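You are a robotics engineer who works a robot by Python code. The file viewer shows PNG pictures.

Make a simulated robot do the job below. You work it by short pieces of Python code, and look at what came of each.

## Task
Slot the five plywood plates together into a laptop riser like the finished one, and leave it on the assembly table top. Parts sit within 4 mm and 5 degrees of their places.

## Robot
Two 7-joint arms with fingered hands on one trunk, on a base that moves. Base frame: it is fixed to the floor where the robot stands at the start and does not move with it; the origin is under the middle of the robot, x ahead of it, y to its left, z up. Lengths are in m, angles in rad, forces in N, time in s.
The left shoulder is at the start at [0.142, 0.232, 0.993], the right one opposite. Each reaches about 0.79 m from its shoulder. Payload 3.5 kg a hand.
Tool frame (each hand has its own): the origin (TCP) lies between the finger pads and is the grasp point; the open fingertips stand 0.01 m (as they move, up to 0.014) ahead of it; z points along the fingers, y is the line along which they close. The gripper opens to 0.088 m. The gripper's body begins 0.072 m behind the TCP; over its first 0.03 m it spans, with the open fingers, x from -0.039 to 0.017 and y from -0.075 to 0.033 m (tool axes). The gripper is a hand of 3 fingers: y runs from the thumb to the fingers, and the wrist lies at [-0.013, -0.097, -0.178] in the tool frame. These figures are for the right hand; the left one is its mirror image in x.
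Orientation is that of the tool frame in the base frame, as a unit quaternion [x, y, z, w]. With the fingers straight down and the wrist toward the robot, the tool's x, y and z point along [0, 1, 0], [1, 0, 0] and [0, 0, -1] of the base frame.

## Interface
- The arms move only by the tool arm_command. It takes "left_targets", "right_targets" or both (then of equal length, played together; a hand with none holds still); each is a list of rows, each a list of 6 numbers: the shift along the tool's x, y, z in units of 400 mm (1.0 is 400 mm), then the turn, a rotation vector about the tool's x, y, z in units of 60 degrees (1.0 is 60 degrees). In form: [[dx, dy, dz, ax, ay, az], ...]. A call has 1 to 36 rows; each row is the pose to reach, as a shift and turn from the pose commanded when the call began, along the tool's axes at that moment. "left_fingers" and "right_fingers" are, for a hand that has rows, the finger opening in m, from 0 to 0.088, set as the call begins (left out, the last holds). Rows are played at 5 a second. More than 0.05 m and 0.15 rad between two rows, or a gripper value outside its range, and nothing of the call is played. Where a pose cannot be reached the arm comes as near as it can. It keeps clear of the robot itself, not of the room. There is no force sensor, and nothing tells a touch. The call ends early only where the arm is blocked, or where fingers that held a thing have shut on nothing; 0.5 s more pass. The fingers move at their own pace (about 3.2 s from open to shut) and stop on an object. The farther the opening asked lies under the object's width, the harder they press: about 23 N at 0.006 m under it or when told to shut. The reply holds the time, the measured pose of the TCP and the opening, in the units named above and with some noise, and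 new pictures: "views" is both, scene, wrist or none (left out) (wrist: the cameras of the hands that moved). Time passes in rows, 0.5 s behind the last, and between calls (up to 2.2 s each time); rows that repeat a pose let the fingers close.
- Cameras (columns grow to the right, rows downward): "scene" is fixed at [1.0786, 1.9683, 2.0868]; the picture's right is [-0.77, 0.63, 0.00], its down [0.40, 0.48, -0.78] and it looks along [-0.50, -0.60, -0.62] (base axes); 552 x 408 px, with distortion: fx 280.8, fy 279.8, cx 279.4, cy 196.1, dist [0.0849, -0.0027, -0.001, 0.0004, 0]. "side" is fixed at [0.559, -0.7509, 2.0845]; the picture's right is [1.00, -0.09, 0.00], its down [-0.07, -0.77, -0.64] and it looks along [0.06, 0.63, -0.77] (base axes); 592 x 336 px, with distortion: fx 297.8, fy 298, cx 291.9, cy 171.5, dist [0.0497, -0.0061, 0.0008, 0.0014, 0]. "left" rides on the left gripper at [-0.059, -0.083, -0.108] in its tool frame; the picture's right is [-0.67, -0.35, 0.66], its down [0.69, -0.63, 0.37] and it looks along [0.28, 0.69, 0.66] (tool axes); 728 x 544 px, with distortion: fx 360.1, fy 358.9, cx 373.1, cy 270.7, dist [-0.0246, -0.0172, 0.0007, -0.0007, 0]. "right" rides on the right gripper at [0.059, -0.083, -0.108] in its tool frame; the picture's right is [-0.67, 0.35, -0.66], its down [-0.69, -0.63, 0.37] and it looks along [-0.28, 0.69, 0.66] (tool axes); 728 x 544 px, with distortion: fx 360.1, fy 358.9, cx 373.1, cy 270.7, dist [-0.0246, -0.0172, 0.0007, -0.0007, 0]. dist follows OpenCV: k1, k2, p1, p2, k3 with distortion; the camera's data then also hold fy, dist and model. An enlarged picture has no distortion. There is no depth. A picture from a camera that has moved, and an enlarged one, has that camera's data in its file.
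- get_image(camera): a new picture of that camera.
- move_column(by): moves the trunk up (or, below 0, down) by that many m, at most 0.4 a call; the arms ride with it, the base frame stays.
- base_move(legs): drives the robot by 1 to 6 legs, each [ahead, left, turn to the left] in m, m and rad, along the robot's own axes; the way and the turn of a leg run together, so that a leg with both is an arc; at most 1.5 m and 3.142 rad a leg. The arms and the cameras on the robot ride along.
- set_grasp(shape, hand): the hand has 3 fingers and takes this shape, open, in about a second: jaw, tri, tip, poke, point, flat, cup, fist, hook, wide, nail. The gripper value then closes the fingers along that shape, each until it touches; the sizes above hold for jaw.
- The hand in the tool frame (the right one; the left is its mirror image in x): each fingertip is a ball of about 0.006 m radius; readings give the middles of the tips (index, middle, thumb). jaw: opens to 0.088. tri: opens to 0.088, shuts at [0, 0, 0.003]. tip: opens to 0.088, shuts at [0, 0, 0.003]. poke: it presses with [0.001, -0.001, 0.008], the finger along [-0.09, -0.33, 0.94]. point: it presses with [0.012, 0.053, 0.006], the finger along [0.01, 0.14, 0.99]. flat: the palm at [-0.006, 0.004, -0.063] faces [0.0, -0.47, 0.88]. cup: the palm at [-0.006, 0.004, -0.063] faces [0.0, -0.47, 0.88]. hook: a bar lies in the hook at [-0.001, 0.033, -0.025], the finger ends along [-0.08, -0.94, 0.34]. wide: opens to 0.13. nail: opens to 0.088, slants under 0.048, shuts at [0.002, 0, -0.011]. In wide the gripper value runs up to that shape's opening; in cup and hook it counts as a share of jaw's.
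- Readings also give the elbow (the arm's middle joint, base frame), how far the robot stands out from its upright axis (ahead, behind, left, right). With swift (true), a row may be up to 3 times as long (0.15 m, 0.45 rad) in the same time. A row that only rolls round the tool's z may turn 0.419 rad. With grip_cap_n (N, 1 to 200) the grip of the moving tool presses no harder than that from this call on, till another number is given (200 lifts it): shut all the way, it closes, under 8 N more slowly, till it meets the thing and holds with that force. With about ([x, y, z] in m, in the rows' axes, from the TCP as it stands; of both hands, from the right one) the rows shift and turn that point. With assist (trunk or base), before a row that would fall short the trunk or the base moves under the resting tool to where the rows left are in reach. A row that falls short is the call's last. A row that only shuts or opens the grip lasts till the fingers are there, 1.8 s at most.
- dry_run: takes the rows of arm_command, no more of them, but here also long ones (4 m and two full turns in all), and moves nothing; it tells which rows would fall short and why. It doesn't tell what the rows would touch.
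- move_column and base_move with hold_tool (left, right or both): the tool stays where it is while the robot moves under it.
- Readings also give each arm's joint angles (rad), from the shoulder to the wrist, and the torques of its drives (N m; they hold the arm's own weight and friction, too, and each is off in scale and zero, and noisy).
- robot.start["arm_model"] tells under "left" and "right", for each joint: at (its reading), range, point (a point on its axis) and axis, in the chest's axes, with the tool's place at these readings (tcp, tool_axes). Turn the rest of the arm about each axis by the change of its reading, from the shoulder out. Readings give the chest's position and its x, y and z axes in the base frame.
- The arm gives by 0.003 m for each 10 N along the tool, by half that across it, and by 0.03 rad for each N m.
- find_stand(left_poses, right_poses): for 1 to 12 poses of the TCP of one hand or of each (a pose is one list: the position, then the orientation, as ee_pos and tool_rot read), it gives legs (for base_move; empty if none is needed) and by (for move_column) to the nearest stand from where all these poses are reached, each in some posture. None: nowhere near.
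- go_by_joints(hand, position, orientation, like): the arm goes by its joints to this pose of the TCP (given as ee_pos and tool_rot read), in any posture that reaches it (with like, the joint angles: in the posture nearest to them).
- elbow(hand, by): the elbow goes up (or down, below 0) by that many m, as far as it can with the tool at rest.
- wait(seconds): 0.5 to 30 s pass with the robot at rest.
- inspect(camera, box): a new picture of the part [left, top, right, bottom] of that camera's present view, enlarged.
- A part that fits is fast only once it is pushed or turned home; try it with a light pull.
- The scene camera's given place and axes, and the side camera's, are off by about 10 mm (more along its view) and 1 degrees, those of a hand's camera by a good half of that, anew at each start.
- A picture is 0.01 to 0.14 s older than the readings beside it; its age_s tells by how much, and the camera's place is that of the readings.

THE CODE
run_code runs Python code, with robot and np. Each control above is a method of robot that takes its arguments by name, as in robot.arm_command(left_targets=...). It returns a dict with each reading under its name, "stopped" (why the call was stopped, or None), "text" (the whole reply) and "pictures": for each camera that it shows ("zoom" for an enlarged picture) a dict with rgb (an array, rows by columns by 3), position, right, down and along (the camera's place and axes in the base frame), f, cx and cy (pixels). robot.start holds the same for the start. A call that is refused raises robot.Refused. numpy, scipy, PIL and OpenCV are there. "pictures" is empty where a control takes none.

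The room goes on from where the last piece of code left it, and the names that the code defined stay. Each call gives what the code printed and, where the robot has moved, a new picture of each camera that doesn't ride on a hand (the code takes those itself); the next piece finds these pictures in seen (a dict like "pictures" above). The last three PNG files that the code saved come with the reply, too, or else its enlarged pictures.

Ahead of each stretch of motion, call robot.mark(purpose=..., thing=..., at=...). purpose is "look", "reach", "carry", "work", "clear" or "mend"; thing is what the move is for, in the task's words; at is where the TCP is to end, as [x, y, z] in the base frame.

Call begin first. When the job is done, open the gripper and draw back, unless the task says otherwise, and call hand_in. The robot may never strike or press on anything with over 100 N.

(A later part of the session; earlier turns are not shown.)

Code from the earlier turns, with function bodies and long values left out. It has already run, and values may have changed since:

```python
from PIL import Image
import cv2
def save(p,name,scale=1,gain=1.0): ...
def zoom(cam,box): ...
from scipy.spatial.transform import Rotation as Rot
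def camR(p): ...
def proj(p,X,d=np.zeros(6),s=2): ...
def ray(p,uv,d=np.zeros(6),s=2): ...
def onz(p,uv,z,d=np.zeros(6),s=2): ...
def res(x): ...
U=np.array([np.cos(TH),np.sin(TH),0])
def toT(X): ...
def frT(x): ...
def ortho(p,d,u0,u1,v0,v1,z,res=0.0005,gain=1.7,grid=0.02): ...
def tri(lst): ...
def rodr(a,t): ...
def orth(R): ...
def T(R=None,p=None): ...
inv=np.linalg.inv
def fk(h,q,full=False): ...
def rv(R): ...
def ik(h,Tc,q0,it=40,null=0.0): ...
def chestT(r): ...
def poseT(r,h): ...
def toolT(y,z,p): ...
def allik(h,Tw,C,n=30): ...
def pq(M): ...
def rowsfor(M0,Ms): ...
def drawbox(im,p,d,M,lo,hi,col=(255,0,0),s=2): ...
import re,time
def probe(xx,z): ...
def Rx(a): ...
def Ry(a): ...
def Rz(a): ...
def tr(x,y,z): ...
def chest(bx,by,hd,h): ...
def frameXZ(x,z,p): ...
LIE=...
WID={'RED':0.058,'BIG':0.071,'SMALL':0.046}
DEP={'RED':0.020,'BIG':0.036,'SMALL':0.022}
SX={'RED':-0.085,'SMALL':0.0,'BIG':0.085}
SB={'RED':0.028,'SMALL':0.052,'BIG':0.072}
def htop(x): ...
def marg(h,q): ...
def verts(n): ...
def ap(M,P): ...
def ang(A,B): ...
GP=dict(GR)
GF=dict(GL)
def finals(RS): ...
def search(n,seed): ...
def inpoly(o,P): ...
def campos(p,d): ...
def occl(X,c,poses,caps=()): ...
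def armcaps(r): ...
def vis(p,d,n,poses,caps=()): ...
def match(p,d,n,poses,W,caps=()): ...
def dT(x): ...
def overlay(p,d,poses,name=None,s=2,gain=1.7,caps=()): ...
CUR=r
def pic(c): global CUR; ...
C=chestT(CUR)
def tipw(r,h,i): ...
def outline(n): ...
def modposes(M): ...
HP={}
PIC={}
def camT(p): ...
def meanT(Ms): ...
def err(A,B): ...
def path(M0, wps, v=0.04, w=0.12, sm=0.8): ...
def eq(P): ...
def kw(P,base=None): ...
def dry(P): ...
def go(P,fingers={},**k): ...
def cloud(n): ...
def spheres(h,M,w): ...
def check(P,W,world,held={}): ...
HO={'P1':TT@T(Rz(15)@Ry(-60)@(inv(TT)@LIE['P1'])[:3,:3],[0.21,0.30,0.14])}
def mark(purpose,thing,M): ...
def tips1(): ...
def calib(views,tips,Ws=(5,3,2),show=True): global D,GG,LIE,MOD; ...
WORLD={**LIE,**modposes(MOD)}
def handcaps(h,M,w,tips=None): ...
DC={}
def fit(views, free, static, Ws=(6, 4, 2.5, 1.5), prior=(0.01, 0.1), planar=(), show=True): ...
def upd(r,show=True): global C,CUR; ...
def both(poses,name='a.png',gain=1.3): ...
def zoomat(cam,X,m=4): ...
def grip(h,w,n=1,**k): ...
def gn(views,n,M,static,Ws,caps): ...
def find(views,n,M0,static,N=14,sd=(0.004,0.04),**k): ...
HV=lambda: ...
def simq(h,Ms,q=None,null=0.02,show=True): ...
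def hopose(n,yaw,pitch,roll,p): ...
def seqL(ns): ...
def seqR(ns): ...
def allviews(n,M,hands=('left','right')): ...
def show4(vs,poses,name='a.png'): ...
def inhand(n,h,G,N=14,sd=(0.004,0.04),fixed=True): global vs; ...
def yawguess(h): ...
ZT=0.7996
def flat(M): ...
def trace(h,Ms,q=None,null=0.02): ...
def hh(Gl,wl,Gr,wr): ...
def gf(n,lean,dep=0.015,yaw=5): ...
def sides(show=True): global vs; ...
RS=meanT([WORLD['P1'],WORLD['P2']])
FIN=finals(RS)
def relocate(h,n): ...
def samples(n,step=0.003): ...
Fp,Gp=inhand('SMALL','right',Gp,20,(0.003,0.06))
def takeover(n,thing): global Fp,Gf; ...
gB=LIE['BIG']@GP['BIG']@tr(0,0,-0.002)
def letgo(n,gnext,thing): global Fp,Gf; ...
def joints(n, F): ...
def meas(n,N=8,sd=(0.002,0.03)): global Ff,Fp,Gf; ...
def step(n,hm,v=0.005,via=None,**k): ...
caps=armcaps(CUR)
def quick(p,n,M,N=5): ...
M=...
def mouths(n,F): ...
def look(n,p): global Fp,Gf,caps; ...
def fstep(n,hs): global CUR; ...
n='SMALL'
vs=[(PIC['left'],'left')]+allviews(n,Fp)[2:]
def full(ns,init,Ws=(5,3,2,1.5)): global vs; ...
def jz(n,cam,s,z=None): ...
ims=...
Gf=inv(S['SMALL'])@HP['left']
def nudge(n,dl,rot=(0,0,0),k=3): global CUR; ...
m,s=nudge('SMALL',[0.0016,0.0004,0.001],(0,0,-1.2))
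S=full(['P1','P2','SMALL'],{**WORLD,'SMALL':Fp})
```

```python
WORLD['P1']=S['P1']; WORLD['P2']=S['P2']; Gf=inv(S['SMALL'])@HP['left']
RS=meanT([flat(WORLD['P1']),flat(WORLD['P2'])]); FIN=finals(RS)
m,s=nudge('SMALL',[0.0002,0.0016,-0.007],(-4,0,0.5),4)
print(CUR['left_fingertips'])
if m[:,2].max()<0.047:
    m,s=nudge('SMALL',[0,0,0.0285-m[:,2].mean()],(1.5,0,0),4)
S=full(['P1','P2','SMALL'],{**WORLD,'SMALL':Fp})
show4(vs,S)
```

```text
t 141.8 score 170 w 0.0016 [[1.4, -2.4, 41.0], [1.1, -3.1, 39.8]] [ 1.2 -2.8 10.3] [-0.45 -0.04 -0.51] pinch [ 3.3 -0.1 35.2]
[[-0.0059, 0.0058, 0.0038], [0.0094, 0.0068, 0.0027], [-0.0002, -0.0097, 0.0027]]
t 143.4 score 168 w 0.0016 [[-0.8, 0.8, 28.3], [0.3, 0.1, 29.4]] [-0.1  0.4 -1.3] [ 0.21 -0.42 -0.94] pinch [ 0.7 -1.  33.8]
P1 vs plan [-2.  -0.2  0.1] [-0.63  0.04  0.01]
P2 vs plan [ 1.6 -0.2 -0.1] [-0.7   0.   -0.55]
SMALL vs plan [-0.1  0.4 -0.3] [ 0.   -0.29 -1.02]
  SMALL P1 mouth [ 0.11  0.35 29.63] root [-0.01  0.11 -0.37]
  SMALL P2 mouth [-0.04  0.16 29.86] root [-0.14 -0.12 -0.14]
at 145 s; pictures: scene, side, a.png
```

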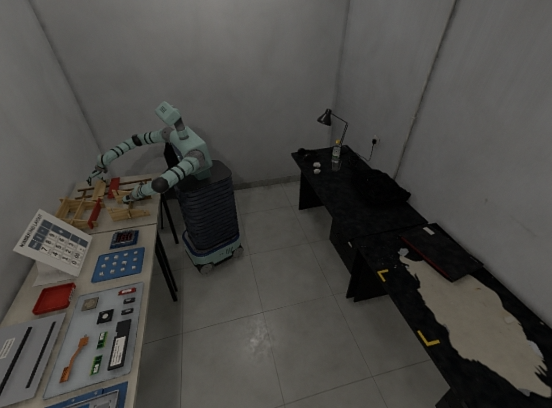

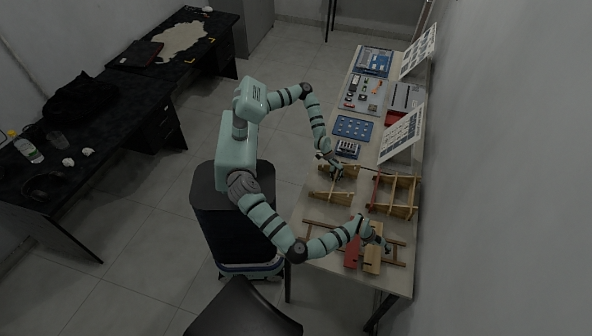

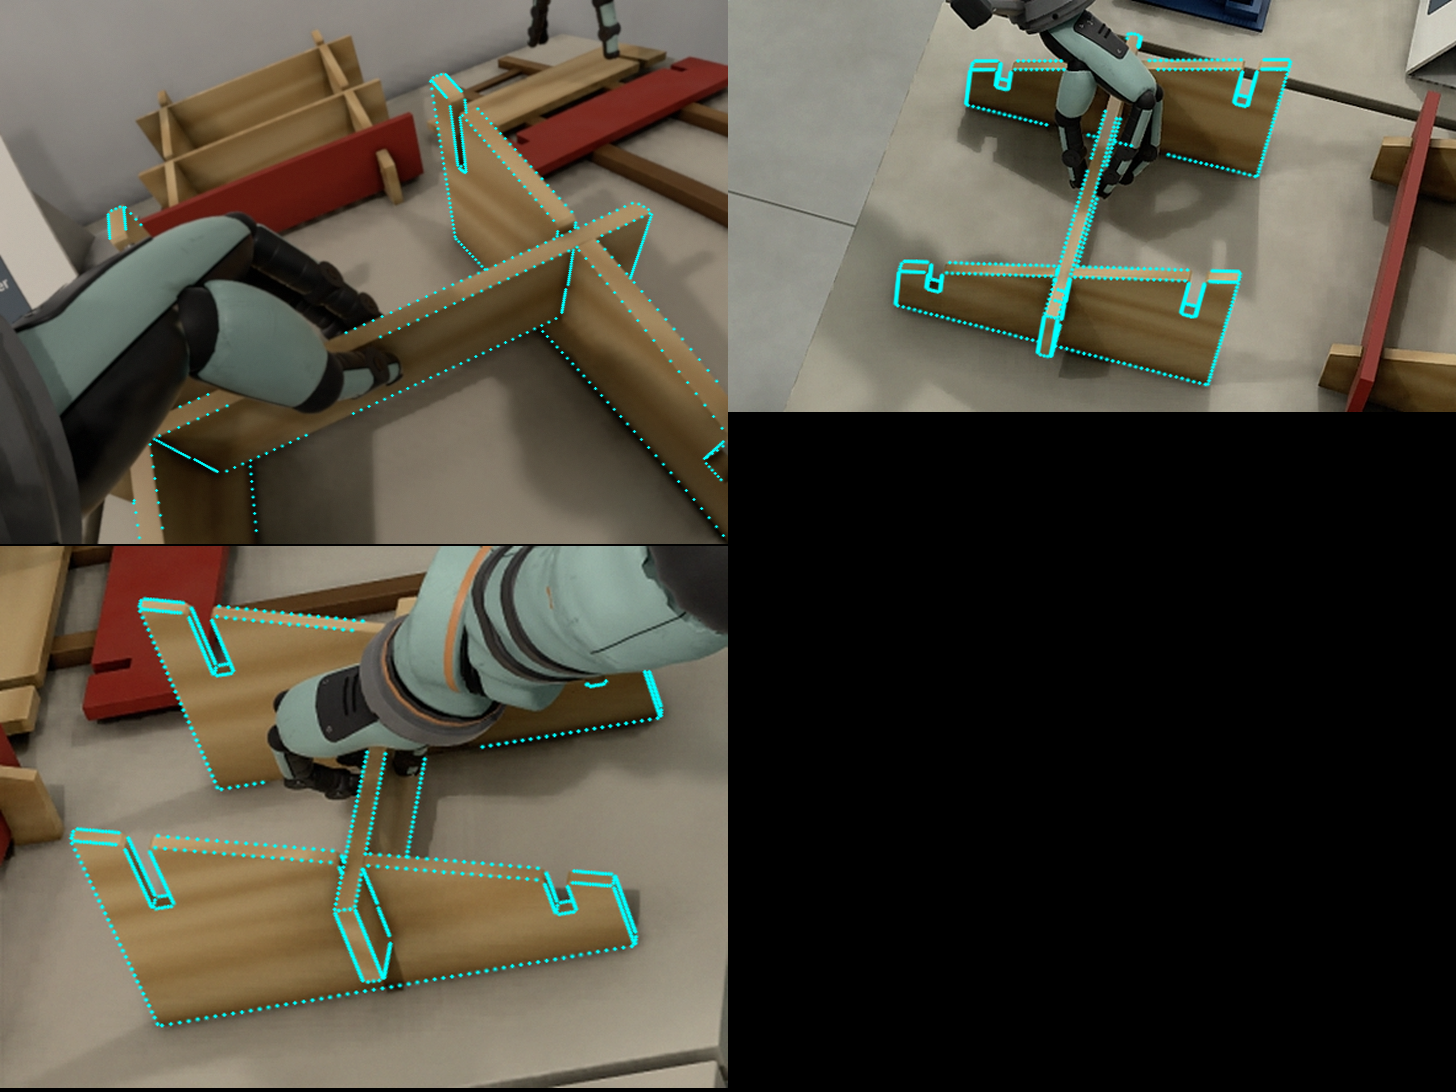

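```python
mark('clear','narrow cross plate',tr(0,0,0.08)@HP['left'])
WORLD.update(S)
grip('left',0.024)
S=full(['P1','P2','SMALL'],WORLD); WORLD.update(S)
for k in('P1','P2'): WORLD[k]=flat(S[k])
d=inv(WORLD['P1'])@WORLD['P2']; print('P2 in P1',np.round(d[:3,3]*1000,2),np.degrees(d[1,0]).round(2))
W2={k:v for k,v in WORLD.items() if k!='BIG'}
for a in [(0,-75,0,(0.23,0.37,0.22)),(0,-85,0,(0.25,0.38,0.22)),(10,-80,0,(0.24,0.38,0.22)),(0,-65,0,(0.22,0.38,0.22))]:
    print(a); Hh=hopose('BIG',*a); Lg=Hh@GF['BIG']; Lwait=Lg@tr(0,0,-0.08)
    PL=path(HP['left'],[(tr(0,0,0.035)@HP['left'],0.012),(tr(0,0,0.07)@HP['left'],0.02),Lwait],v=0.03,w=0.1)
    trace('left',PL+path(Lwait,[Lg]))
    PR=path(gB,[(tr(0,0,.04)@gB,0.012),T(None,-0.04*U)@tr(0,0,.17)@gB,Hh@GP['BIG']],v=0.03,w=0.1); trace('right',PR)
    check({'left':[Lwait],'right':PR},dict(left=0.04,right=0.071),W2,{'right':('BIG',GP['BIG'])})
    dry({'left':PL[::2]+[Lwait,Lwait,Lg@tr(0,0,-.02),Lg],'right':[gB]*len(PL[::2])+[tr(0,0,.15)@gB,PR[-1]]})
```

```text
left [189.5 430.6  67.3] w 0.0223 q [ 1.58  0.92 -1.79  1.89  0.62 -0.46  2.05] tips [[-0.0054, 0.0182, 0.0041], [0.0091, 0.0176, 0.0022], [-0.0004, -0.019, 0.0035]] elb [-0.06  0.73  0.36] read-vis [-0.3 -1.2  0.8]
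right [423.5 109.   56. ] w 0.0801 q [ 1.    1.06 -0.88  1.44  1.14 -1.26  1.32] tips [[0.004, 0.0503, 0.0013], [-0.0087, 0.0494, 0.0032], [0.0002, -0.0497, 0.0013]] elb [ 0.1  -0.09  0.27] read-vis [-2.4 -0.8  0.1]
t 146.8 stopped None chest [0.4168, 0.1835, 1.1437]
P1 vs plan [-2.  -0.2  0. ] [-0.23  0.03  0.  ]
P2 vs plan [ 1.6 -0.1 -0.1] [-0.19 -0.03 -0.53]
SMALL vs plan [-0.2  0.  -0.3] [ 0.01 -0.27 -1.02]
  SMALL P1 mouth [ 0.11  0.25 29.58] root [ 0.    0.15 -0.42]
  SMALL P2 mouth [-0.05 -0.07 29.81] root [-0.14 -0.15 -0.19]
P2 in P1 [  3.55 190.3    0.  ] -0.53
(0, -75, 0, (0.23, 0.37, 0.22))
end [ 2.47  0.53 -2.5   1.54  0.16  0.51  2.89] max step [0.26 0.22 0.3  0.11 0.38 0.36 0.38] min|q6| 0.08
end [ 1.1   0.44 -1.35  1.9  -0.02 -2.47  2.39] max step [0.04 0.09 0.06 0.11 0.12 0.12 0.13] min|q6| 1.18
{'*BIG-left': (44, 20), 'right-table': (10, 0), 'right-RED': (11, 0), '*BIG-table': (17, 0), '*BIG-RED': (26, 0), '*BIG-MRED': (44, 3), '*BIG-MSMALL': (38, 1)}
{'left': 11, 'right': 9} every row is in reach
(0, -85, 0, (0.25, 0.38, 0.22))
end [ 2.45  0.6  -2.46  1.61  0.32  0.28  2.72] max step [0.29 0.19 0.35 0.08 0.33 0.34 0.36] min|q6| 0.13
end [ 1.1   0.42 -1.38  1.73 -0.25 -2.34  2.41] max step [0.04 0.07 0.06 0.1  0.12 0.09 0.12] min|q6| 1.18
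{'*BIG-left': (48, 22), 'right-table': (10, 0), 'right-RED': (11, 0), 'right-P1': (50, 20), '*BIG-table': (16, 0), '*BIG-RED': (26, 0), '*BIG-MRED': (44, 3), '*BIG-MSMALL': (38, 2)}
{'left': 11, 'right': 9} every row is in reach
(10, -80, 0, (0.24, 0.38, 0.22))
end [ 2.22  0.82 -2.02  1.7   2.01 -0.51  1.36] max step [0.24 0.12 0.26 0.07 0.4  0.26 0.32] min|q6| 0.08
end [ 1.07  0.52 -1.36  1.9  -0.32 -2.13  2.31] max step [0.04 0.07 0.06 0.1  0.14 0.07 0.11] min|q6| 1.18
{'*BIG-left': (45, 20), 'right-table': (10, 0), 'right-RED': (11, 0), '*BIG-table': (17, 0), '*BIG-RED': (26, 0), '*BIG-MRED': (44, 3), '*BIG-MSMALL': (38, 1)}
{'left': 11, 'right': 9} every row is in reach
(0, -65, 0, (0.22, 0.38, 0.22))
end [ 2.42  0.51 -2.5   1.41 -0.03  0.79  2.97] max step [0.39 0.29 0.5  0.15 0.55 0.49 0.57] min|q6| 0.22
end [ 1.13  0.4  -1.29  1.96  0.26 -2.59  2.44] max step [0.04 0.11 0.06 0.11 0.11 0.15 0.15] min|q6| 1.18
{'*BIG-left': (39, 17), 'right-table': (10, 0), 'right-RED': (11, 0), '*BIG-table': (17, 0), '*BIG-RED': (26, 0), '*BIG-MRED': (44, 3), '*BIG-MSMALL': (38, 2)}
{'left': 11, 'right': 9} every row is in reach
at 155 s; pictures: scene, side, 367_zoom.png, 368_zoom.png
```

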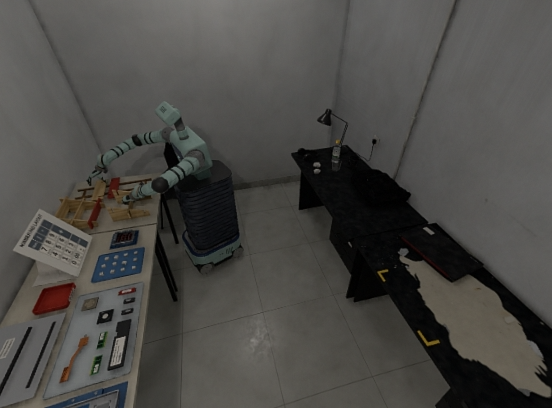

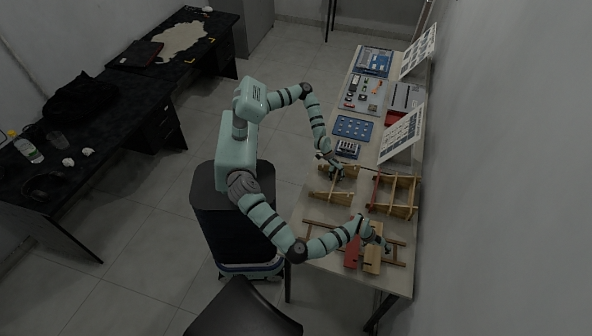

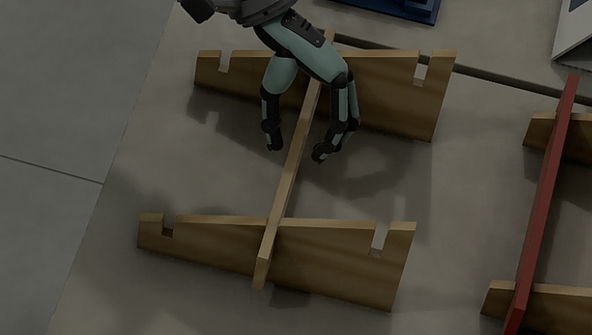

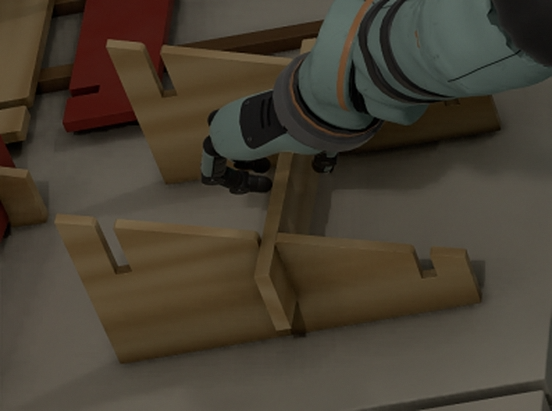

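```python
ql=ik('left',inv(C)@HP['left'],[1.0,0.9,-1.1,1.89,0.6,-1.0,1.6])[0]; print(ql,toT(ap(C,fk('left',ql,True)[1][3])))
for a in [(10,-80,0,(0.24,0.38,0.22)),(20,-80,0,(0.24,0.38,0.22)),(30,-80,0,(0.24,0.39,0.22)),(20,-80,-10,(0.24,0.39,0.22)),(20,-80,10,(0.24,0.39,0.22))]:
    print(a); Hh=hopose('BIG',*a); Lg=Hh@GF['BIG']; Lwait=Lg@tr(0,0,-0.08)
    PL=path(HP['left'],[(tr(0,0,0.035)@HP['left'],0.012),(tr(0,0,0.07)@HP['left'],0.02),Lwait],v=0.03,w=0.1)
    pp=PL+path(Lwait,[Lg,tr(0,0,.1)@FIN['BIG']@GF['BIG'],FIN['BIG']@GF['BIG']],v=0.02)
    for q0 in (None,ql): Q=trace('left',pp,q0); print('   wait',np.round(Q[len(PL)],2))
    PR=path(gB,[(tr(0,0,.04)@gB,0.012),T(None,-0.04*U)@tr(0,0,.17)@gB,Hh@GP['BIG']],v=0.03,w=0.1); trace('right',PR)
```

```text
[ 1.1046  0.8757 -1.1827  1.8756  1.0346 -0.7851  1.4411] [-0.1035  0.7422  0.2523]
(10, -80, 0, (0.24, 0.38, 0.22))
end [ 1.82  0.7  -1.99  1.49  1.56 -0.18  1.13] max step [0.24 0.12 0.26 0.07 0.4  0.26 0.32] min|q6| 0.08
   wait [ 2.25  0.94 -1.92  1.61  2.29 -0.75  1.15]
end [ 1.29  0.71 -1.17  1.49  1.43 -0.8   1.02] max step [0.08 0.02 0.02 0.07 0.12 0.07 0.15] min|q6| 0.79
   wait [ 1.72  0.92 -1.13  1.61  1.94 -1.3   1.48]
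end [ 1.07  0.52 -1.36  1.9  -0.32 -2.13  2.31] max step [0.04 0.07 0.06 0.1  0.14 0.07 0.11] min|q6| 1.18
(20, -80, 0, (0.24, 0.38, 0.22))
end [ 1.8   0.71 -1.96  1.49  1.55 -0.2   1.13] max step [0.14 0.04 0.09 0.06 0.28 0.12 0.26] min|q6| 0.2
   wait [ 2.38  0.94 -2.06  1.73  2.11 -0.67  1.49]
end [ 1.28  0.7  -1.15  1.49  1.42 -0.82  1.02] max step [0.08 0.03 0.03 0.07 0.1  0.09 0.23] min|q6| 0.79
   wait [ 1.73  0.95 -1.14  1.73  1.82 -1.36  1.8 ]
end [ 0.99  0.62 -1.3   1.97 -0.53 -1.8   2.23] max step [0.04 0.06 0.06 0.1  0.15 0.07 0.09] min|q6| 1.18
(30, -80, 0, (0.24, 0.39, 0.22))
end [ 1.74  0.73 -1.87  1.49  1.53 -0.27  1.12] max step [0.11 0.04 0.05 0.06 0.19 0.08 0.29] min|q6| 0.27
   wait [ 2.38  0.98 -2.    1.84  1.89 -0.8   1.91]
end [ 1.27  0.7  -1.13  1.49  1.42 -0.83  1.02] max step [0.08 0.03 0.02 0.07 0.09 0.09 0.22] min|q6| 0.79
   wait [ 1.74  0.98 -1.14  1.84  1.76 -1.47  2.09]
end [ 0.91  0.66 -1.21  1.98 -0.72 -1.47  2.19] max step [0.04 0.06 0.05 0.1  0.16 0.07 0.08] min|q6| 1.18
(20, -80, -10, (0.24, 0.39, 0.22))
end [ 1.87  0.68 -2.07  1.49  1.58 -0.11  1.13] max step [0.13 0.07 0.15 0.07 0.29 0.11 0.38] min|q6| 0.11
   wait [ 2.33  1.06 -2.11  1.84  1.99 -0.44  1.49]
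end [ 1.29  0.71 -1.17  1.49  1.43 -0.8   1.02] max step [0.06 0.04 0.02 0.07 0.09 0.05 0.2 ] min|q6| 0.79
   wait [ 1.58  1.07 -1.06  1.84  1.73 -1.16  1.77]
end [ 1.04  0.65 -1.34  1.98 -0.55 -1.7   2.07] max step [0.04 0.05 0.06 0.1  0.15 0.07 0.08] min|q6| 1.18
(20, -80, 10, (0.24, 0.39, 0.22))
end [ 1.78  0.72 -1.93  1.49  1.54 -0.22  1.13] max step [0.16 0.05 0.1  0.08 0.32 0.15 0.2 ] min|q6| 0.22
   wait [ 2.42  0.83 -2.04  1.6   2.25 -0.88  1.43]
end [ 1.27  0.7  -1.13  1.49  1.42 -0.83  1.02] max step [0.1  0.03 0.04 0.08 0.11 0.12 0.19] min|q6| 0.79
   wait [ 1.86  0.85 -1.21  1.61  1.93 -1.53  1.76]
end [ 1.    0.52 -1.28  1.9  -0.47 -1.93  2.39] max step [0.04 0.07 0.06 0.1  0.15 0.07 0.11] min|q6| 1.18
at 155 s; pictures: none, as the robot has not moved
```

```python
HO['BIG']=hopose('BIG',15,-80,0,(0.24,0.38,0.22))
Lg=HO['BIG']@GF['BIG']; Lwait=Lg@tr(0,0,-0.08)
mark('reach','wide cross plate',Lwait)
r=robot.elbow(hand='left',by=-0.11); upd(r)
PL=path(HP['left'],[(tr(0,0,0.035)@HP['left'],0.012),(tr(0,0,0.07)@HP['left'],0.02),Lwait],v=0.028,w=0.1)
G=relocate('right','BIG'); print(err(LIE['BIG']@G,HP['right'])); HP['right'][:3,3]=frT([0.4217,0.1087,0.056])
gB=LIE['BIG']@GP['BIG']@tr(0,0,-0.0025)
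PR=path(HP['right'],[(gB,0.01)])
P={'left':PL,'right':[HP['right']]*(len(PL)-len(PR))+PR}; check(P,dict(left=0.036,right=0.084),WORLD)
mark('reach','wide cross plate',gB)
go(P,dict(left=0.04,right=0.084))
G=relocate('right','BIG'); tp=ap(G,CUR['right_fingertips'])
both(WORLD)
assert np.abs(tp[:,1]).max()<0.0025 and tp[:,0].max()<0.0405
WORLD.pop('BIG')
grip('right',0.061,grip_cap_n=18)
LIE['BIG']=HP['right']@inv(G); Gp=relocate('right','BIG')
both({'BIG':HP['right']@inv(Gp)})
```

```text
left [189.5 429.6  67.7] w 0.0229 q [ 1.11  0.88 -1.18  1.89  1.03 -0.79  1.45] tips [[-0.0054, 0.0182, 0.0041], [0.0093, 0.0181, 0.0031], [-0.0004, -0.019, 0.0035]] elb [-0.1   0.74  0.25] read-vis [-0.1 -0.3  0.8]
right [423.4 109.1  56. ] w 0.0801 q [ 0.99  1.06 -0.89  1.43  1.14 -1.25  1.31] tips [[0.004, 0.0503, 0.0013], [-0.0087, 0.0494, 0.0032], [0.0002, -0.0497, 0.0013]] elb [ 0.1  -0.09  0.27] read-vis [-2.4 -0.7  0.2]
t 156.5 stopped None chest [0.4151, 0.1834, 1.1441]
scores [275, 275, 275, 274, 171, 162, 162, 111, 104, 97]
BIG shift [-0.5 -1.5  0.2] [-0.03  0.01 -0.02] sd [0.83 0.81 0.81] [0.13 0.07 0.1 ] [('right', 311, 0.11)]
BIG from expected [ 1.4 -1.6  0.4] [ 0.02  0.3  -0.07]
tips on plate [[24.1, -34.5, 86.2], [36.8, -32.7, 85.3], [27.9, -34.4, -13.8]]
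(array([-1.6,  1.6, -0.2]), array([-0.02, -0.3 ,  0.07]))
{'left-P2': (42, 0), 'left-SMALL': (9, 1), 'right-table': (8, 13), 'right-RED': (5, 12), 'right-BIG': (2, 13)}
left [239.6 448.6 312.8] w 0.0377 q [ 1.72  0.95 -1.12  1.69  1.87 -1.33  1.64] tips [[-0.0046, 0.0262, 0.004], [0.0088, 0.0261, 0.0031], [0.0001, -0.0271, 0.0028]] elb [-0.06  0.72  0.42] read-vis [0.3 0.  1.1]
right [421.  109.3  22.3] w 0.0836 q [ 0.96  1.02 -0.9   1.38  1.07 -1.18  1.3 ] tips [[0.0045, 0.0476, 0.0029], [-0.0092, 0.0477, 0.0032], [0.0002, -0.0485, 0.0023]] elb [ 0.1  -0.09  0.25] read-vis [-0.3 -0.9 -0.7]
t 160.0 stopped None chest [0.4153, 0.1833, 1.144]
left err [ 0.8  1.  -0.5] [ 0.06 -0.15 -0.06]
right err [-0.   0.5 -0.5] [-0.12  0.25 -0.04]
scores [262, 262, 261, 261, 204, 158, 155, 141, 103, 96]
BIG shift [-0.5 -1.4 -0.7] [-0.01  0.02 -0.01] sd [0.82 0.81 0.81] [0.12 0.08 0.1 ] [('right', 296, 0.15)]
BIG from expected [-0.6 -1.5 -0.6] [ 0.02  0.29 -0.02]
tips on plate [[23.5, 0.8, 83.1], [37.2, 1.1, 83.2], [27.7, 0.2, -13.0]]
left [239.6 448.7 312.6] w 0.0377 q [ 1.72  0.95 -1.12  1.69  1.87 -1.33  1.64] tips [[-0.0046, 0.0262, 0.004], [0.0088, 0.0261, 0.0031], [0.0001, -0.0271, 0.0028]] elb [-0.06  0.72  0.42] read-vis [0.2 0.  1.1]
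right [421.  107.8  22. ] w 0.0703 q [ 0.95  1.02 -0.9   1.38  1.07 -1.18  1.3 ] tips [[0.0047, 0.0382, 0.0043], [-0.0093, 0.0391, 0.0031], [-0.0003, -0.0382, 0.0024]] elb [ 0.1  -0.09  0.25] read-vis [-0.4  0.6 -0.1]
t 161.0 stopped None chest [0.4152, 0.1834, 1.144]
scores [267, 267, 267, 212, 166, 163, 162, 157, 107, 100]
BIG shift [-0.7  0.  -0.1] [-0. -0. -0.] sd [0.82 0.81 0.81] [0.12 0.08 0.1 ] [('right', 305, 0.15)]
BIG from expected [ 0.8 -0.3 -0.4] [-0.    0.09  0.49]
tips on plate [[23.5, 1.9, 72.0], [37.6, 0.7, 72.8], [27.8, 0.1, -4.4]]
at 161 s; pictures: scene, side, a.png
```

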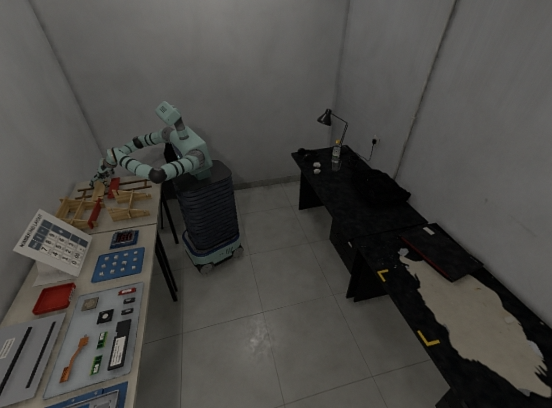

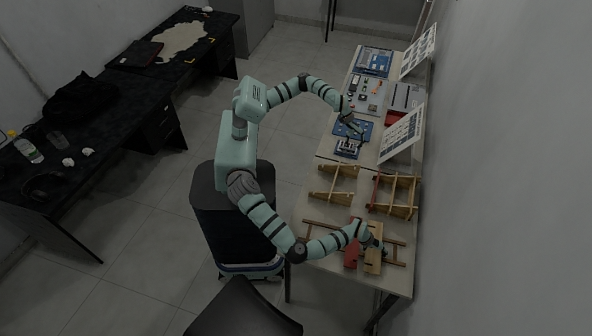

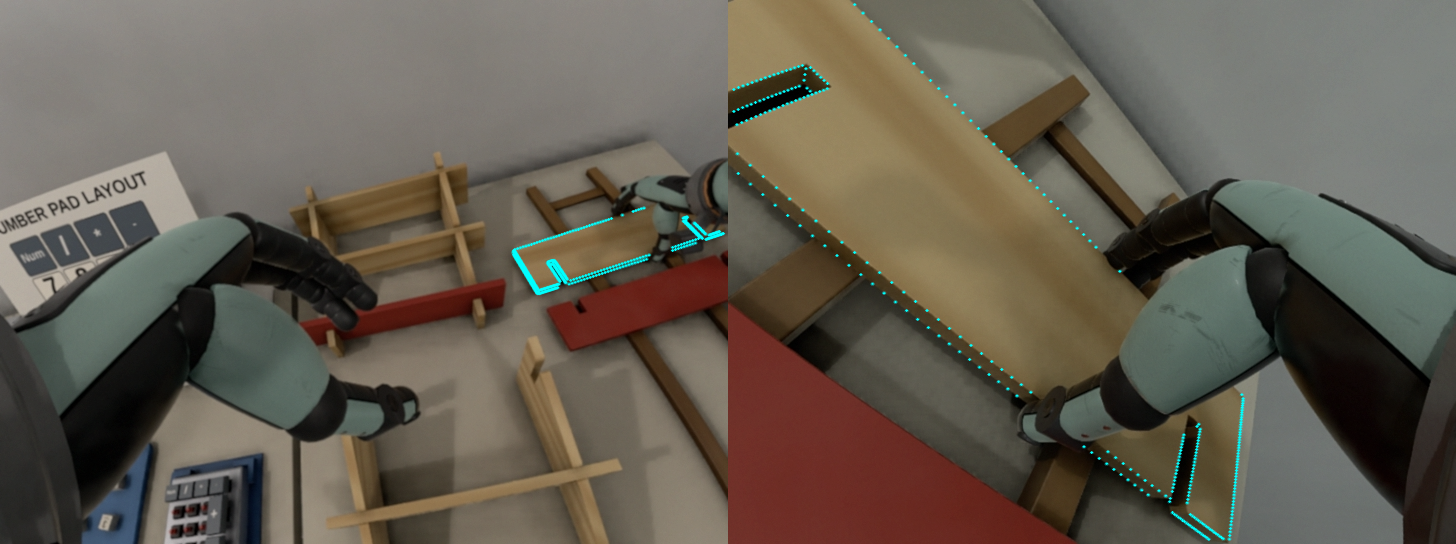

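```python
n='BIG'; h0=HP['right']
P={'right':path(h0,[(tr(0,0,.04)@h0,0.012),T(None,-0.04*U)@tr(0,0,.17)@h0@T(Rx(-10)),HO[n]@Gp],v=0.03,w=0.1)}
check(P,dict(left=0.04,right=0.071),WORLD,{'right':(n,Gp)}); assert dry(P)
mark('carry','wide cross plate',HO[n]@Gp)
go(P)
Fp,Gp=inhand(n,'right',Gp,20,(0.003,0.06))
g=Fp@GF[n]@tr(0,0.001,0); print(hh(g,0.024,HP['right'],0.066))
show4(vs,{n:Fp})
```

```text
{'*BIG-left': (44, 18), 'right-table': (9, 0), 'right-RED': (11, 0), '*BIG-table': (14, 0), '*BIG-RED': (26, 1), '*BIG-MRED': (46, 4), '*BIG-MSMALL': (40, 2)}
{'right': 23} every row is in reach
left [239.5 450.  312.4] w 0.0377 q [ 1.72  0.95 -1.12  1.69  1.87 -1.33  1.64] tips [[-0.0046, 0.0262, 0.004], [0.0088, 0.0261, 0.0031], [0.0001, -0.0271, 0.0028]] elb [-0.06  0.72  0.42] read-vis [1.  1.3 0.3]
right [237.1 381.  218. ] w 0.0705 q [ 1.    0.56 -1.31  1.95 -0.47 -1.95  2.24] tips [[0.0047, 0.0382, 0.0043], [-0.0093, 0.0391, 0.0031], [0.0006, -0.0388, 0.0029]] elb [0.1  0.04 0.18] read-vis [-0.3  0.1  0.2]
t 166.7 stopped None chest [0.4137, 0.1833, 1.1439]
right err [-0.2  1.  -0.7] [ 0.14 -0.03  0.25]
scores [1159, 1159, 1159, 1159, 1159, 1159, 1158, 1158, 1158, 1141, 983, 415, 356, 354, 274, 268, 256, 241, 230, 222]
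BIG shift [-0.  -0.1 -0.3] [ 0.02 -0.04  0.  ] sd [0.12 0.05 0.16] [0.07 0.05 0.02] [('left', 371, 0.19), ('right', 325, 0.25), ('side', 417, 0.12), ('scene', 366, 0.14)]
BIG from expected [ 1.   0.2 -0.7] [-0.41 -0.2  -1.6 ]
in hand rot [-0.05  1.51  0.72] pos [28.  -2.5 34. ] tips [[23.7, 1.7, 72.2], [37.7, 0.9, 72.9], [26.9, 0.5, -4.8]]
(np.float64(11.3), 4, 2)
at 167 s; pictures: scene, side, a.png
```

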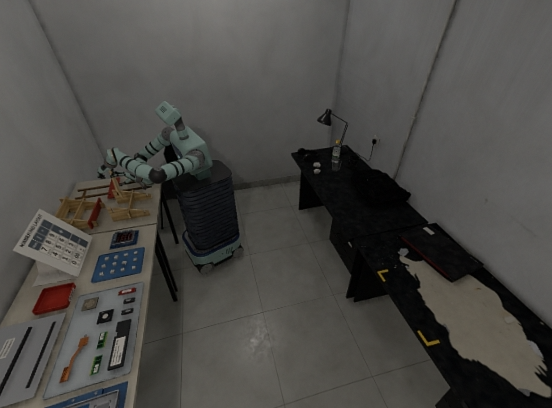

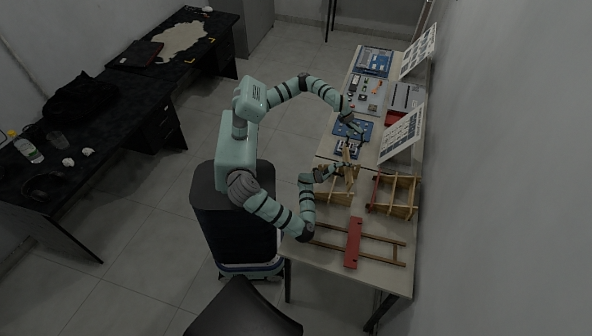

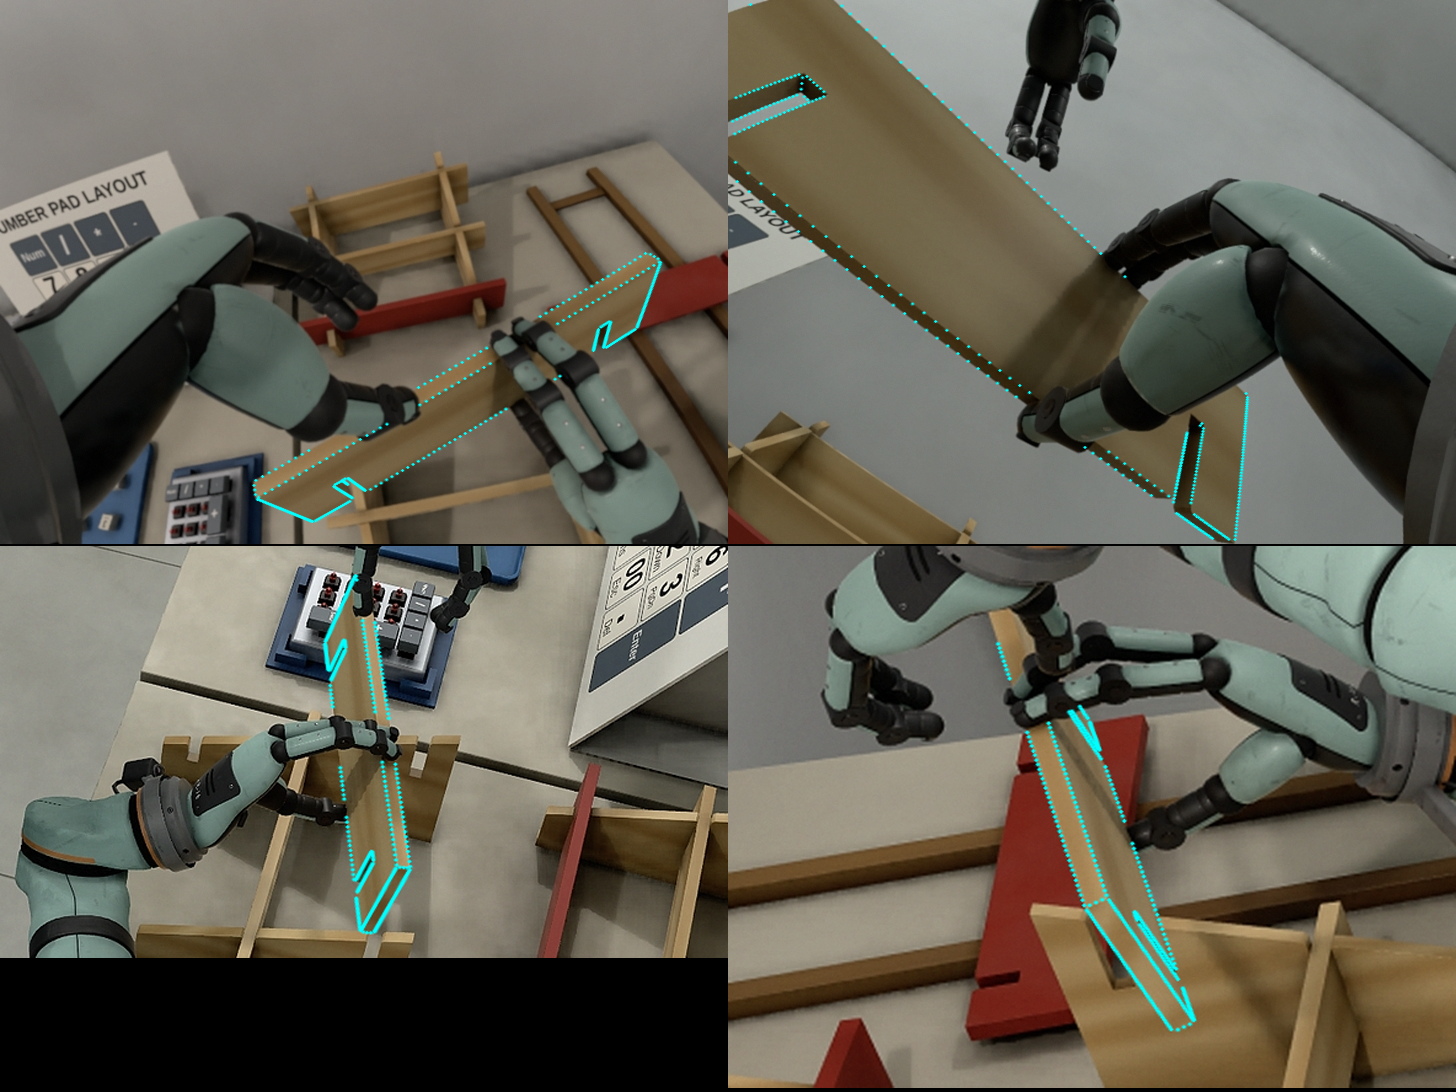

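```python
takeover('BIG','wide cross plate')
tp=ap(Gf,CUR['left_fingertips']); assert CUR['left_grip_width']<0.007 and tp[:,2].max()<WID['BIG']-0.008
gR=LIE['RED']@GP['RED']@tr(0,0,-0.0025)
h0=HP['right']
PR=[h0]*3+path(h0,[(h0@tr(-0.01,0,-0.025),0.01),h0@tr(-0.13,0,-0.04),tr(0,0,0.12)@gR,(tr(0,0,0.035)@gR,0.02)],v=0.03)
P={'right':PR}; check(P,dict(left=0.005,right=0.088),WORLD,{'left':('BIG',Gf)}); check({'right':PR[7:]},dict(left=0.005,right=0.088),WORLD,{'left':('BIG',Gf)}); trace('right',PR); dry(P)
```

```text
{'*BIG-left': (4, 5), 'hands': (12, 7)}
{'left': 8} every row is in reach
left [237.3 409.4 242. ] w 0.0259 q [ 1.63  0.85 -1.18  1.75  1.65 -1.23  1.74] tips [[-0.0049, 0.0177, 0.0025], [0.0089, 0.0181, 0.0033], [0.0007, -0.0182, 0.0018]] elb [-0.05  0.71  0.38] read-vis [0.7 0.7 0.1]
right [237. 381. 218.] w 0.0705 q [ 1.    0.56 -1.31  1.95 -0.47 -1.95  2.24] tips [[0.0047, 0.0382, 0.0043], [-0.0093, 0.0391, 0.0031], [0.0006, -0.0388, 0.0029]] elb [0.1  0.04 0.18] read-vis [-0.2  0.1  0.3]
t 168.6 stopped None chest [0.4137, 0.1832, 1.1439]
left err [-0.6 -1.1  0.2] [-0.06  0.32  0.41]
scores [438, 437, 437, 437]
BIG shift [ 0.2 -0.3 -0.2] [0.04 0.   0.1 ] sd [0.21 0.15 0.21] [0.13 0.05 0.05] [('left', 355, 0.28), ('right', 318, 0.22)]
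BIG from expected [ 0.1 -0.1  0.1] [0.03 0.08 0.05]
[[-0.8873  0.0717  0.4556  0.0003]
 [ 0.0798  0.9968 -0.0013 -0.    ]
 [-0.4542  0.0352 -0.8902  0.0593]
 [ 0.      0.      0.      1.    ]]
left [237.5 409.1 242.2] w 0.0044 q [ 1.63  0.84 -1.18  1.75  1.65 -1.23  1.75] tips [[-0.0063, 0.0069, 0.0044], [0.0091, 0.0073, 0.0032], [0.0006, -0.0096, 0.0023]] elb [-0.04  0.7   0.39] read-vis [ 0.8  0.7 -0. ]
right [236.7 380.8 217.9] w 0.0698 q [ 1.    0.56 -1.31  1.95 -0.47 -1.95  2.24] tips [[0.0047, 0.0382, 0.0043], [-0.0093, 0.0391, 0.0031], [0.0006, -0.0388, 0.0029]] elb [0.1  0.04 0.18] read-vis [-0.2  0.2  0.2]
t 171.1 stopped None chest [0.4137, 0.1832, 1.1439]
scores [988, 988, 987, 987, 987, 987, 987, 986]
BIG shift [ 0.  -0.1 -0.1] [ 0.02 -0.    0.01] sd [0.12 0.05 0.17] [0.07 0.05 0.02] [('left', 339, 0.25), ('right', 318, 0.27), ('side', 335, 0.12), ('scene', 283, 0.17)]
BIG from expected [-0.9 -0.1 -0.1] [ 0.25 -0.16  0.26]
in hand rot [ 0.39 -0.31 -0.26] pos [ 0.1  0.9 59.6] tips [[8.2, 7.3, 58.8], [-6.0, 9.0, 52.9], [-0.1, -8.6, 57.0]]
[[23.2611  2.1223 72.3003]
 [37.289   1.1852 73.0678]
 [26.6443  0.5837 -4.7319]]
{'*BIG-right': (5, 0), 'hands': (13, 0), 'right-table': (43, 28), 'right-RED': (28, 28)}
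{'*BIG-right': (17, 0), 'right-table': (43, 21), 'right-RED': (28, 21)}
end [ 0.99  1.3  -1.09  1.86  1.09 -1.21  1.58] max step [0.05 0.1  0.05 0.09 0.16 0.08 0.12] min|q6| 1.21
{'right': 29} every row is in reach
at 171 s; pictures: scene, side, a.png
```

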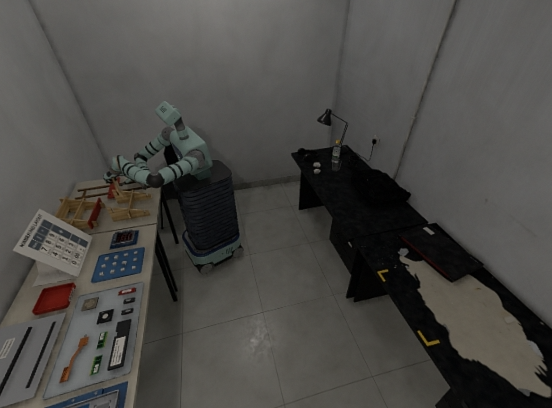

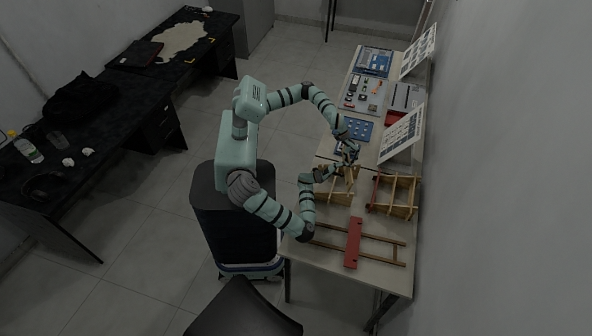

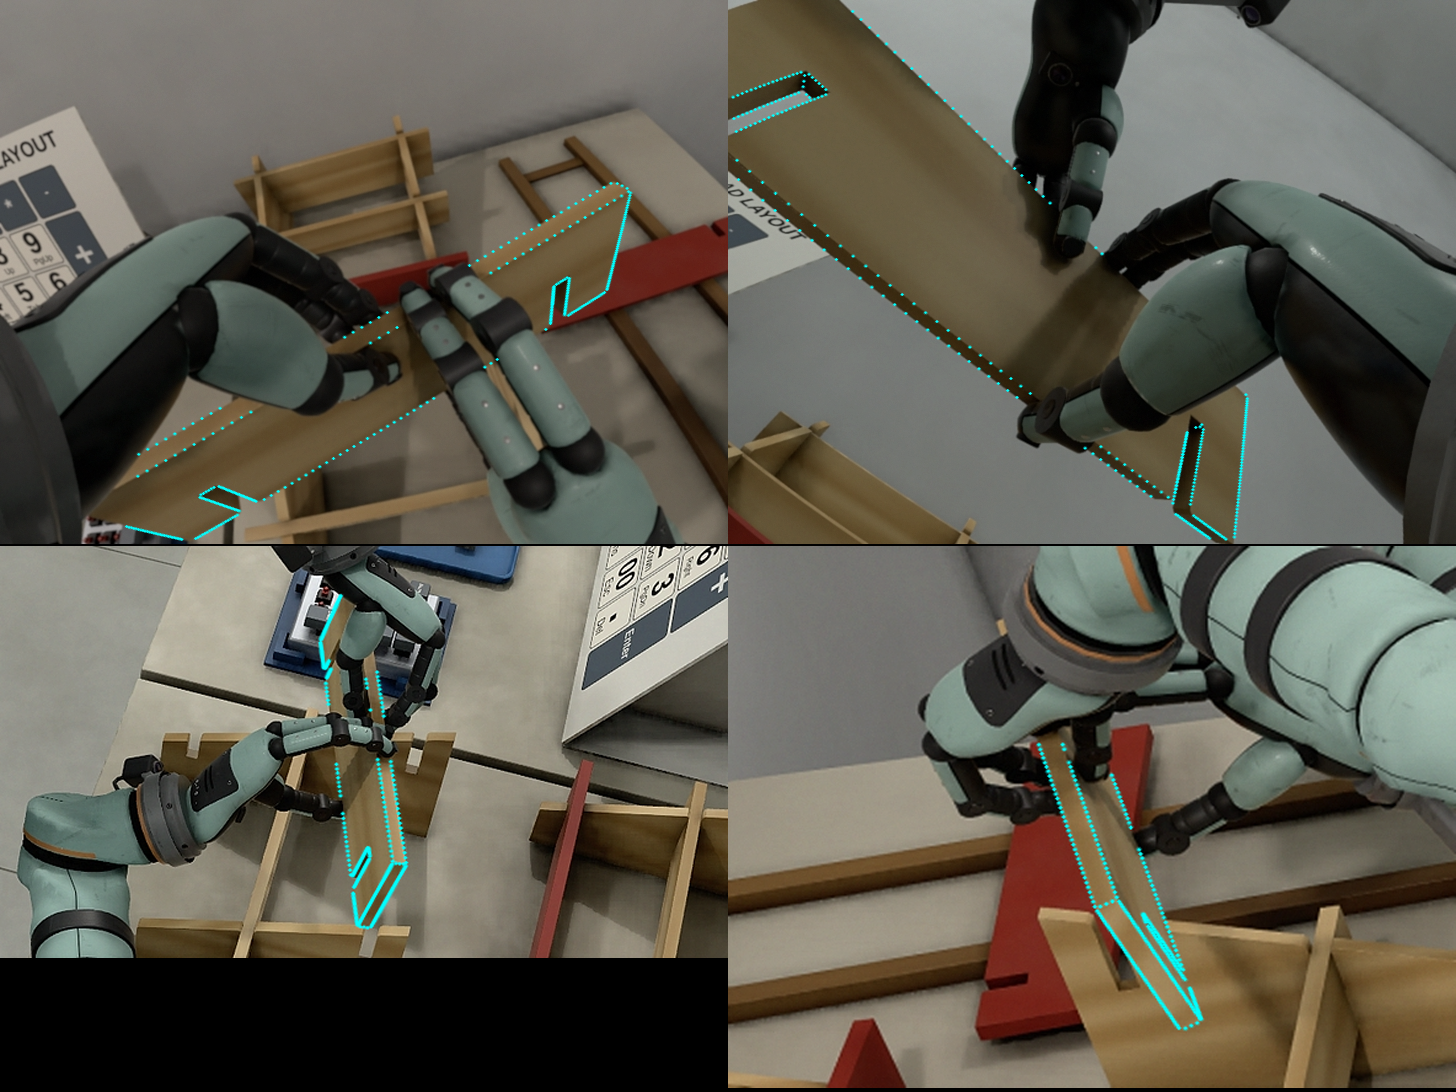

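```python
def slotpose(n):
    a,b=[ap(WORLD[s],np.array([SX[n],0,SB[n]])) for s in('P1','P2')]; x=b-a; x[2]=0; x/=np.linalg.norm(x); c=(a+b)/2; c[2]=ZT+SB[n]-DEP[n]
    print('slot spacing',np.linalg.norm(b-a))
    return frameXZ(x*(-1 if n=='BIG' else 1),[0,0,1],c)
n='BIG'; FIN[n]=slotpose(n)
Ge=Gf@T(Rz(-3))
pre=tr(0,0,0.140-(SB[n]-DEP[n]))@FIN[n]@Ge
PL=path(HP['left'],[(pre,0.008)],w=0.12)
P={'right':PR,'left':[HP['left']]*(len(PR)-len(PL))+PL}; print(len(PL)); check({h:p[7:] for h,p in P.items()},dict(left=0.005,right=0.088),WORLD,{'left':(n,Gf)})
assert len(PL)<=15 and dry(P)
mark('carry','wide cross plate',FIN[n]@Ge)
go(P,dict(right=0.088))
meas(n,16,(0.002,0.06))
show4([vs[0]]+vs[2:],{n:Fp,**{k:WORLD[k] for k in('P1','P2','SMALL')}})
```

```text
slot spacing 0.1895468683750679
10
{'*BIG-right': (17, 0), 'right-table': (43, 21), 'right-RED': (28, 21), '*BIG-P1': (25, 21), '*BIG-P2': (28, 21)}
{'right': 29, 'left': 29} every row is in reach
left [275.4 425.4 202.4] w 0.0057 q [ 1.47  0.78 -1.11  1.57  1.63 -1.02  1.16] tips [[-0.0048, 0.0078, 0.0037], [0.0096, 0.0076, 0.0029], [0.0006, -0.0096, 0.0023]] elb [-0.04  0.7   0.34] read-vis [ 1.2 -0.1  0.5]
right [329.7 105.2  59.9] w 0.0807 q [ 1.04  1.35 -1.17  1.9   1.08 -1.19  1.63] tips [[0.0054, 0.049, 0.0022], [-0.0097, 0.0495, 0.0027], [-0.0003, -0.0492, 0.0014]] elb [ 0.08 -0.15  0.33] read-vis [-0.4  0.3 -0.5]
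t 179.2 stopped None chest [0.4148, 0.1841, 1.143]
right err [-0.5 -0.8  2.1] [ 0.12 -0.32 -0.1 ]
left err [ 0.8  0.3 -0.9] [0.12 0.14 0.04]
scores [830, 830, 829, 829, 829, 829, 828, 828, 828, 536, 330, 240, 204, 177, 171, 143]
BIG shift [-0.1  0.  -0.1] [ 0.02 -0.01 -0.01] sd [0.11 0.06 0.14] [0.08 0.06 0.02] [('left', 378, 0.19), ('side', 304, 0.24), ('scene', 337, 0.15)]
BIG from expected [-1.6 -0.3 -0.3] [-0.61  1.51 -3.09]
in hand rot [-2.34  0.46 -2.35] pos [ 0.3  0.8 59.9] tips [[6.4, 8.5, 59.2], [-6.8, 9.0, 53.4], [0.5, -8.6, 57.0]]
  P1 mouth [ -2.99  -0.17 139.73] root [ -1.09   0.1  103.68]
  P2 mouth [ -1.74   0.23 138.07] root [  0.16   0.52 102.01]
  err [ -2.4   0.1 102.9] [-0.31  3.03 -0.39]
fixed only
  P1 mouth [ -3.02   0.03 139.79] root [ -1.1    0.29 103.74]
  P2 mouth [ -1.85   0.43 138.15] root [  0.07   0.71 102.1 ]
  err [ -2.4   0.3 103. ] [-0.3   3.07 -0.37]
at 180 s; pictures: scene, side, a.png
```

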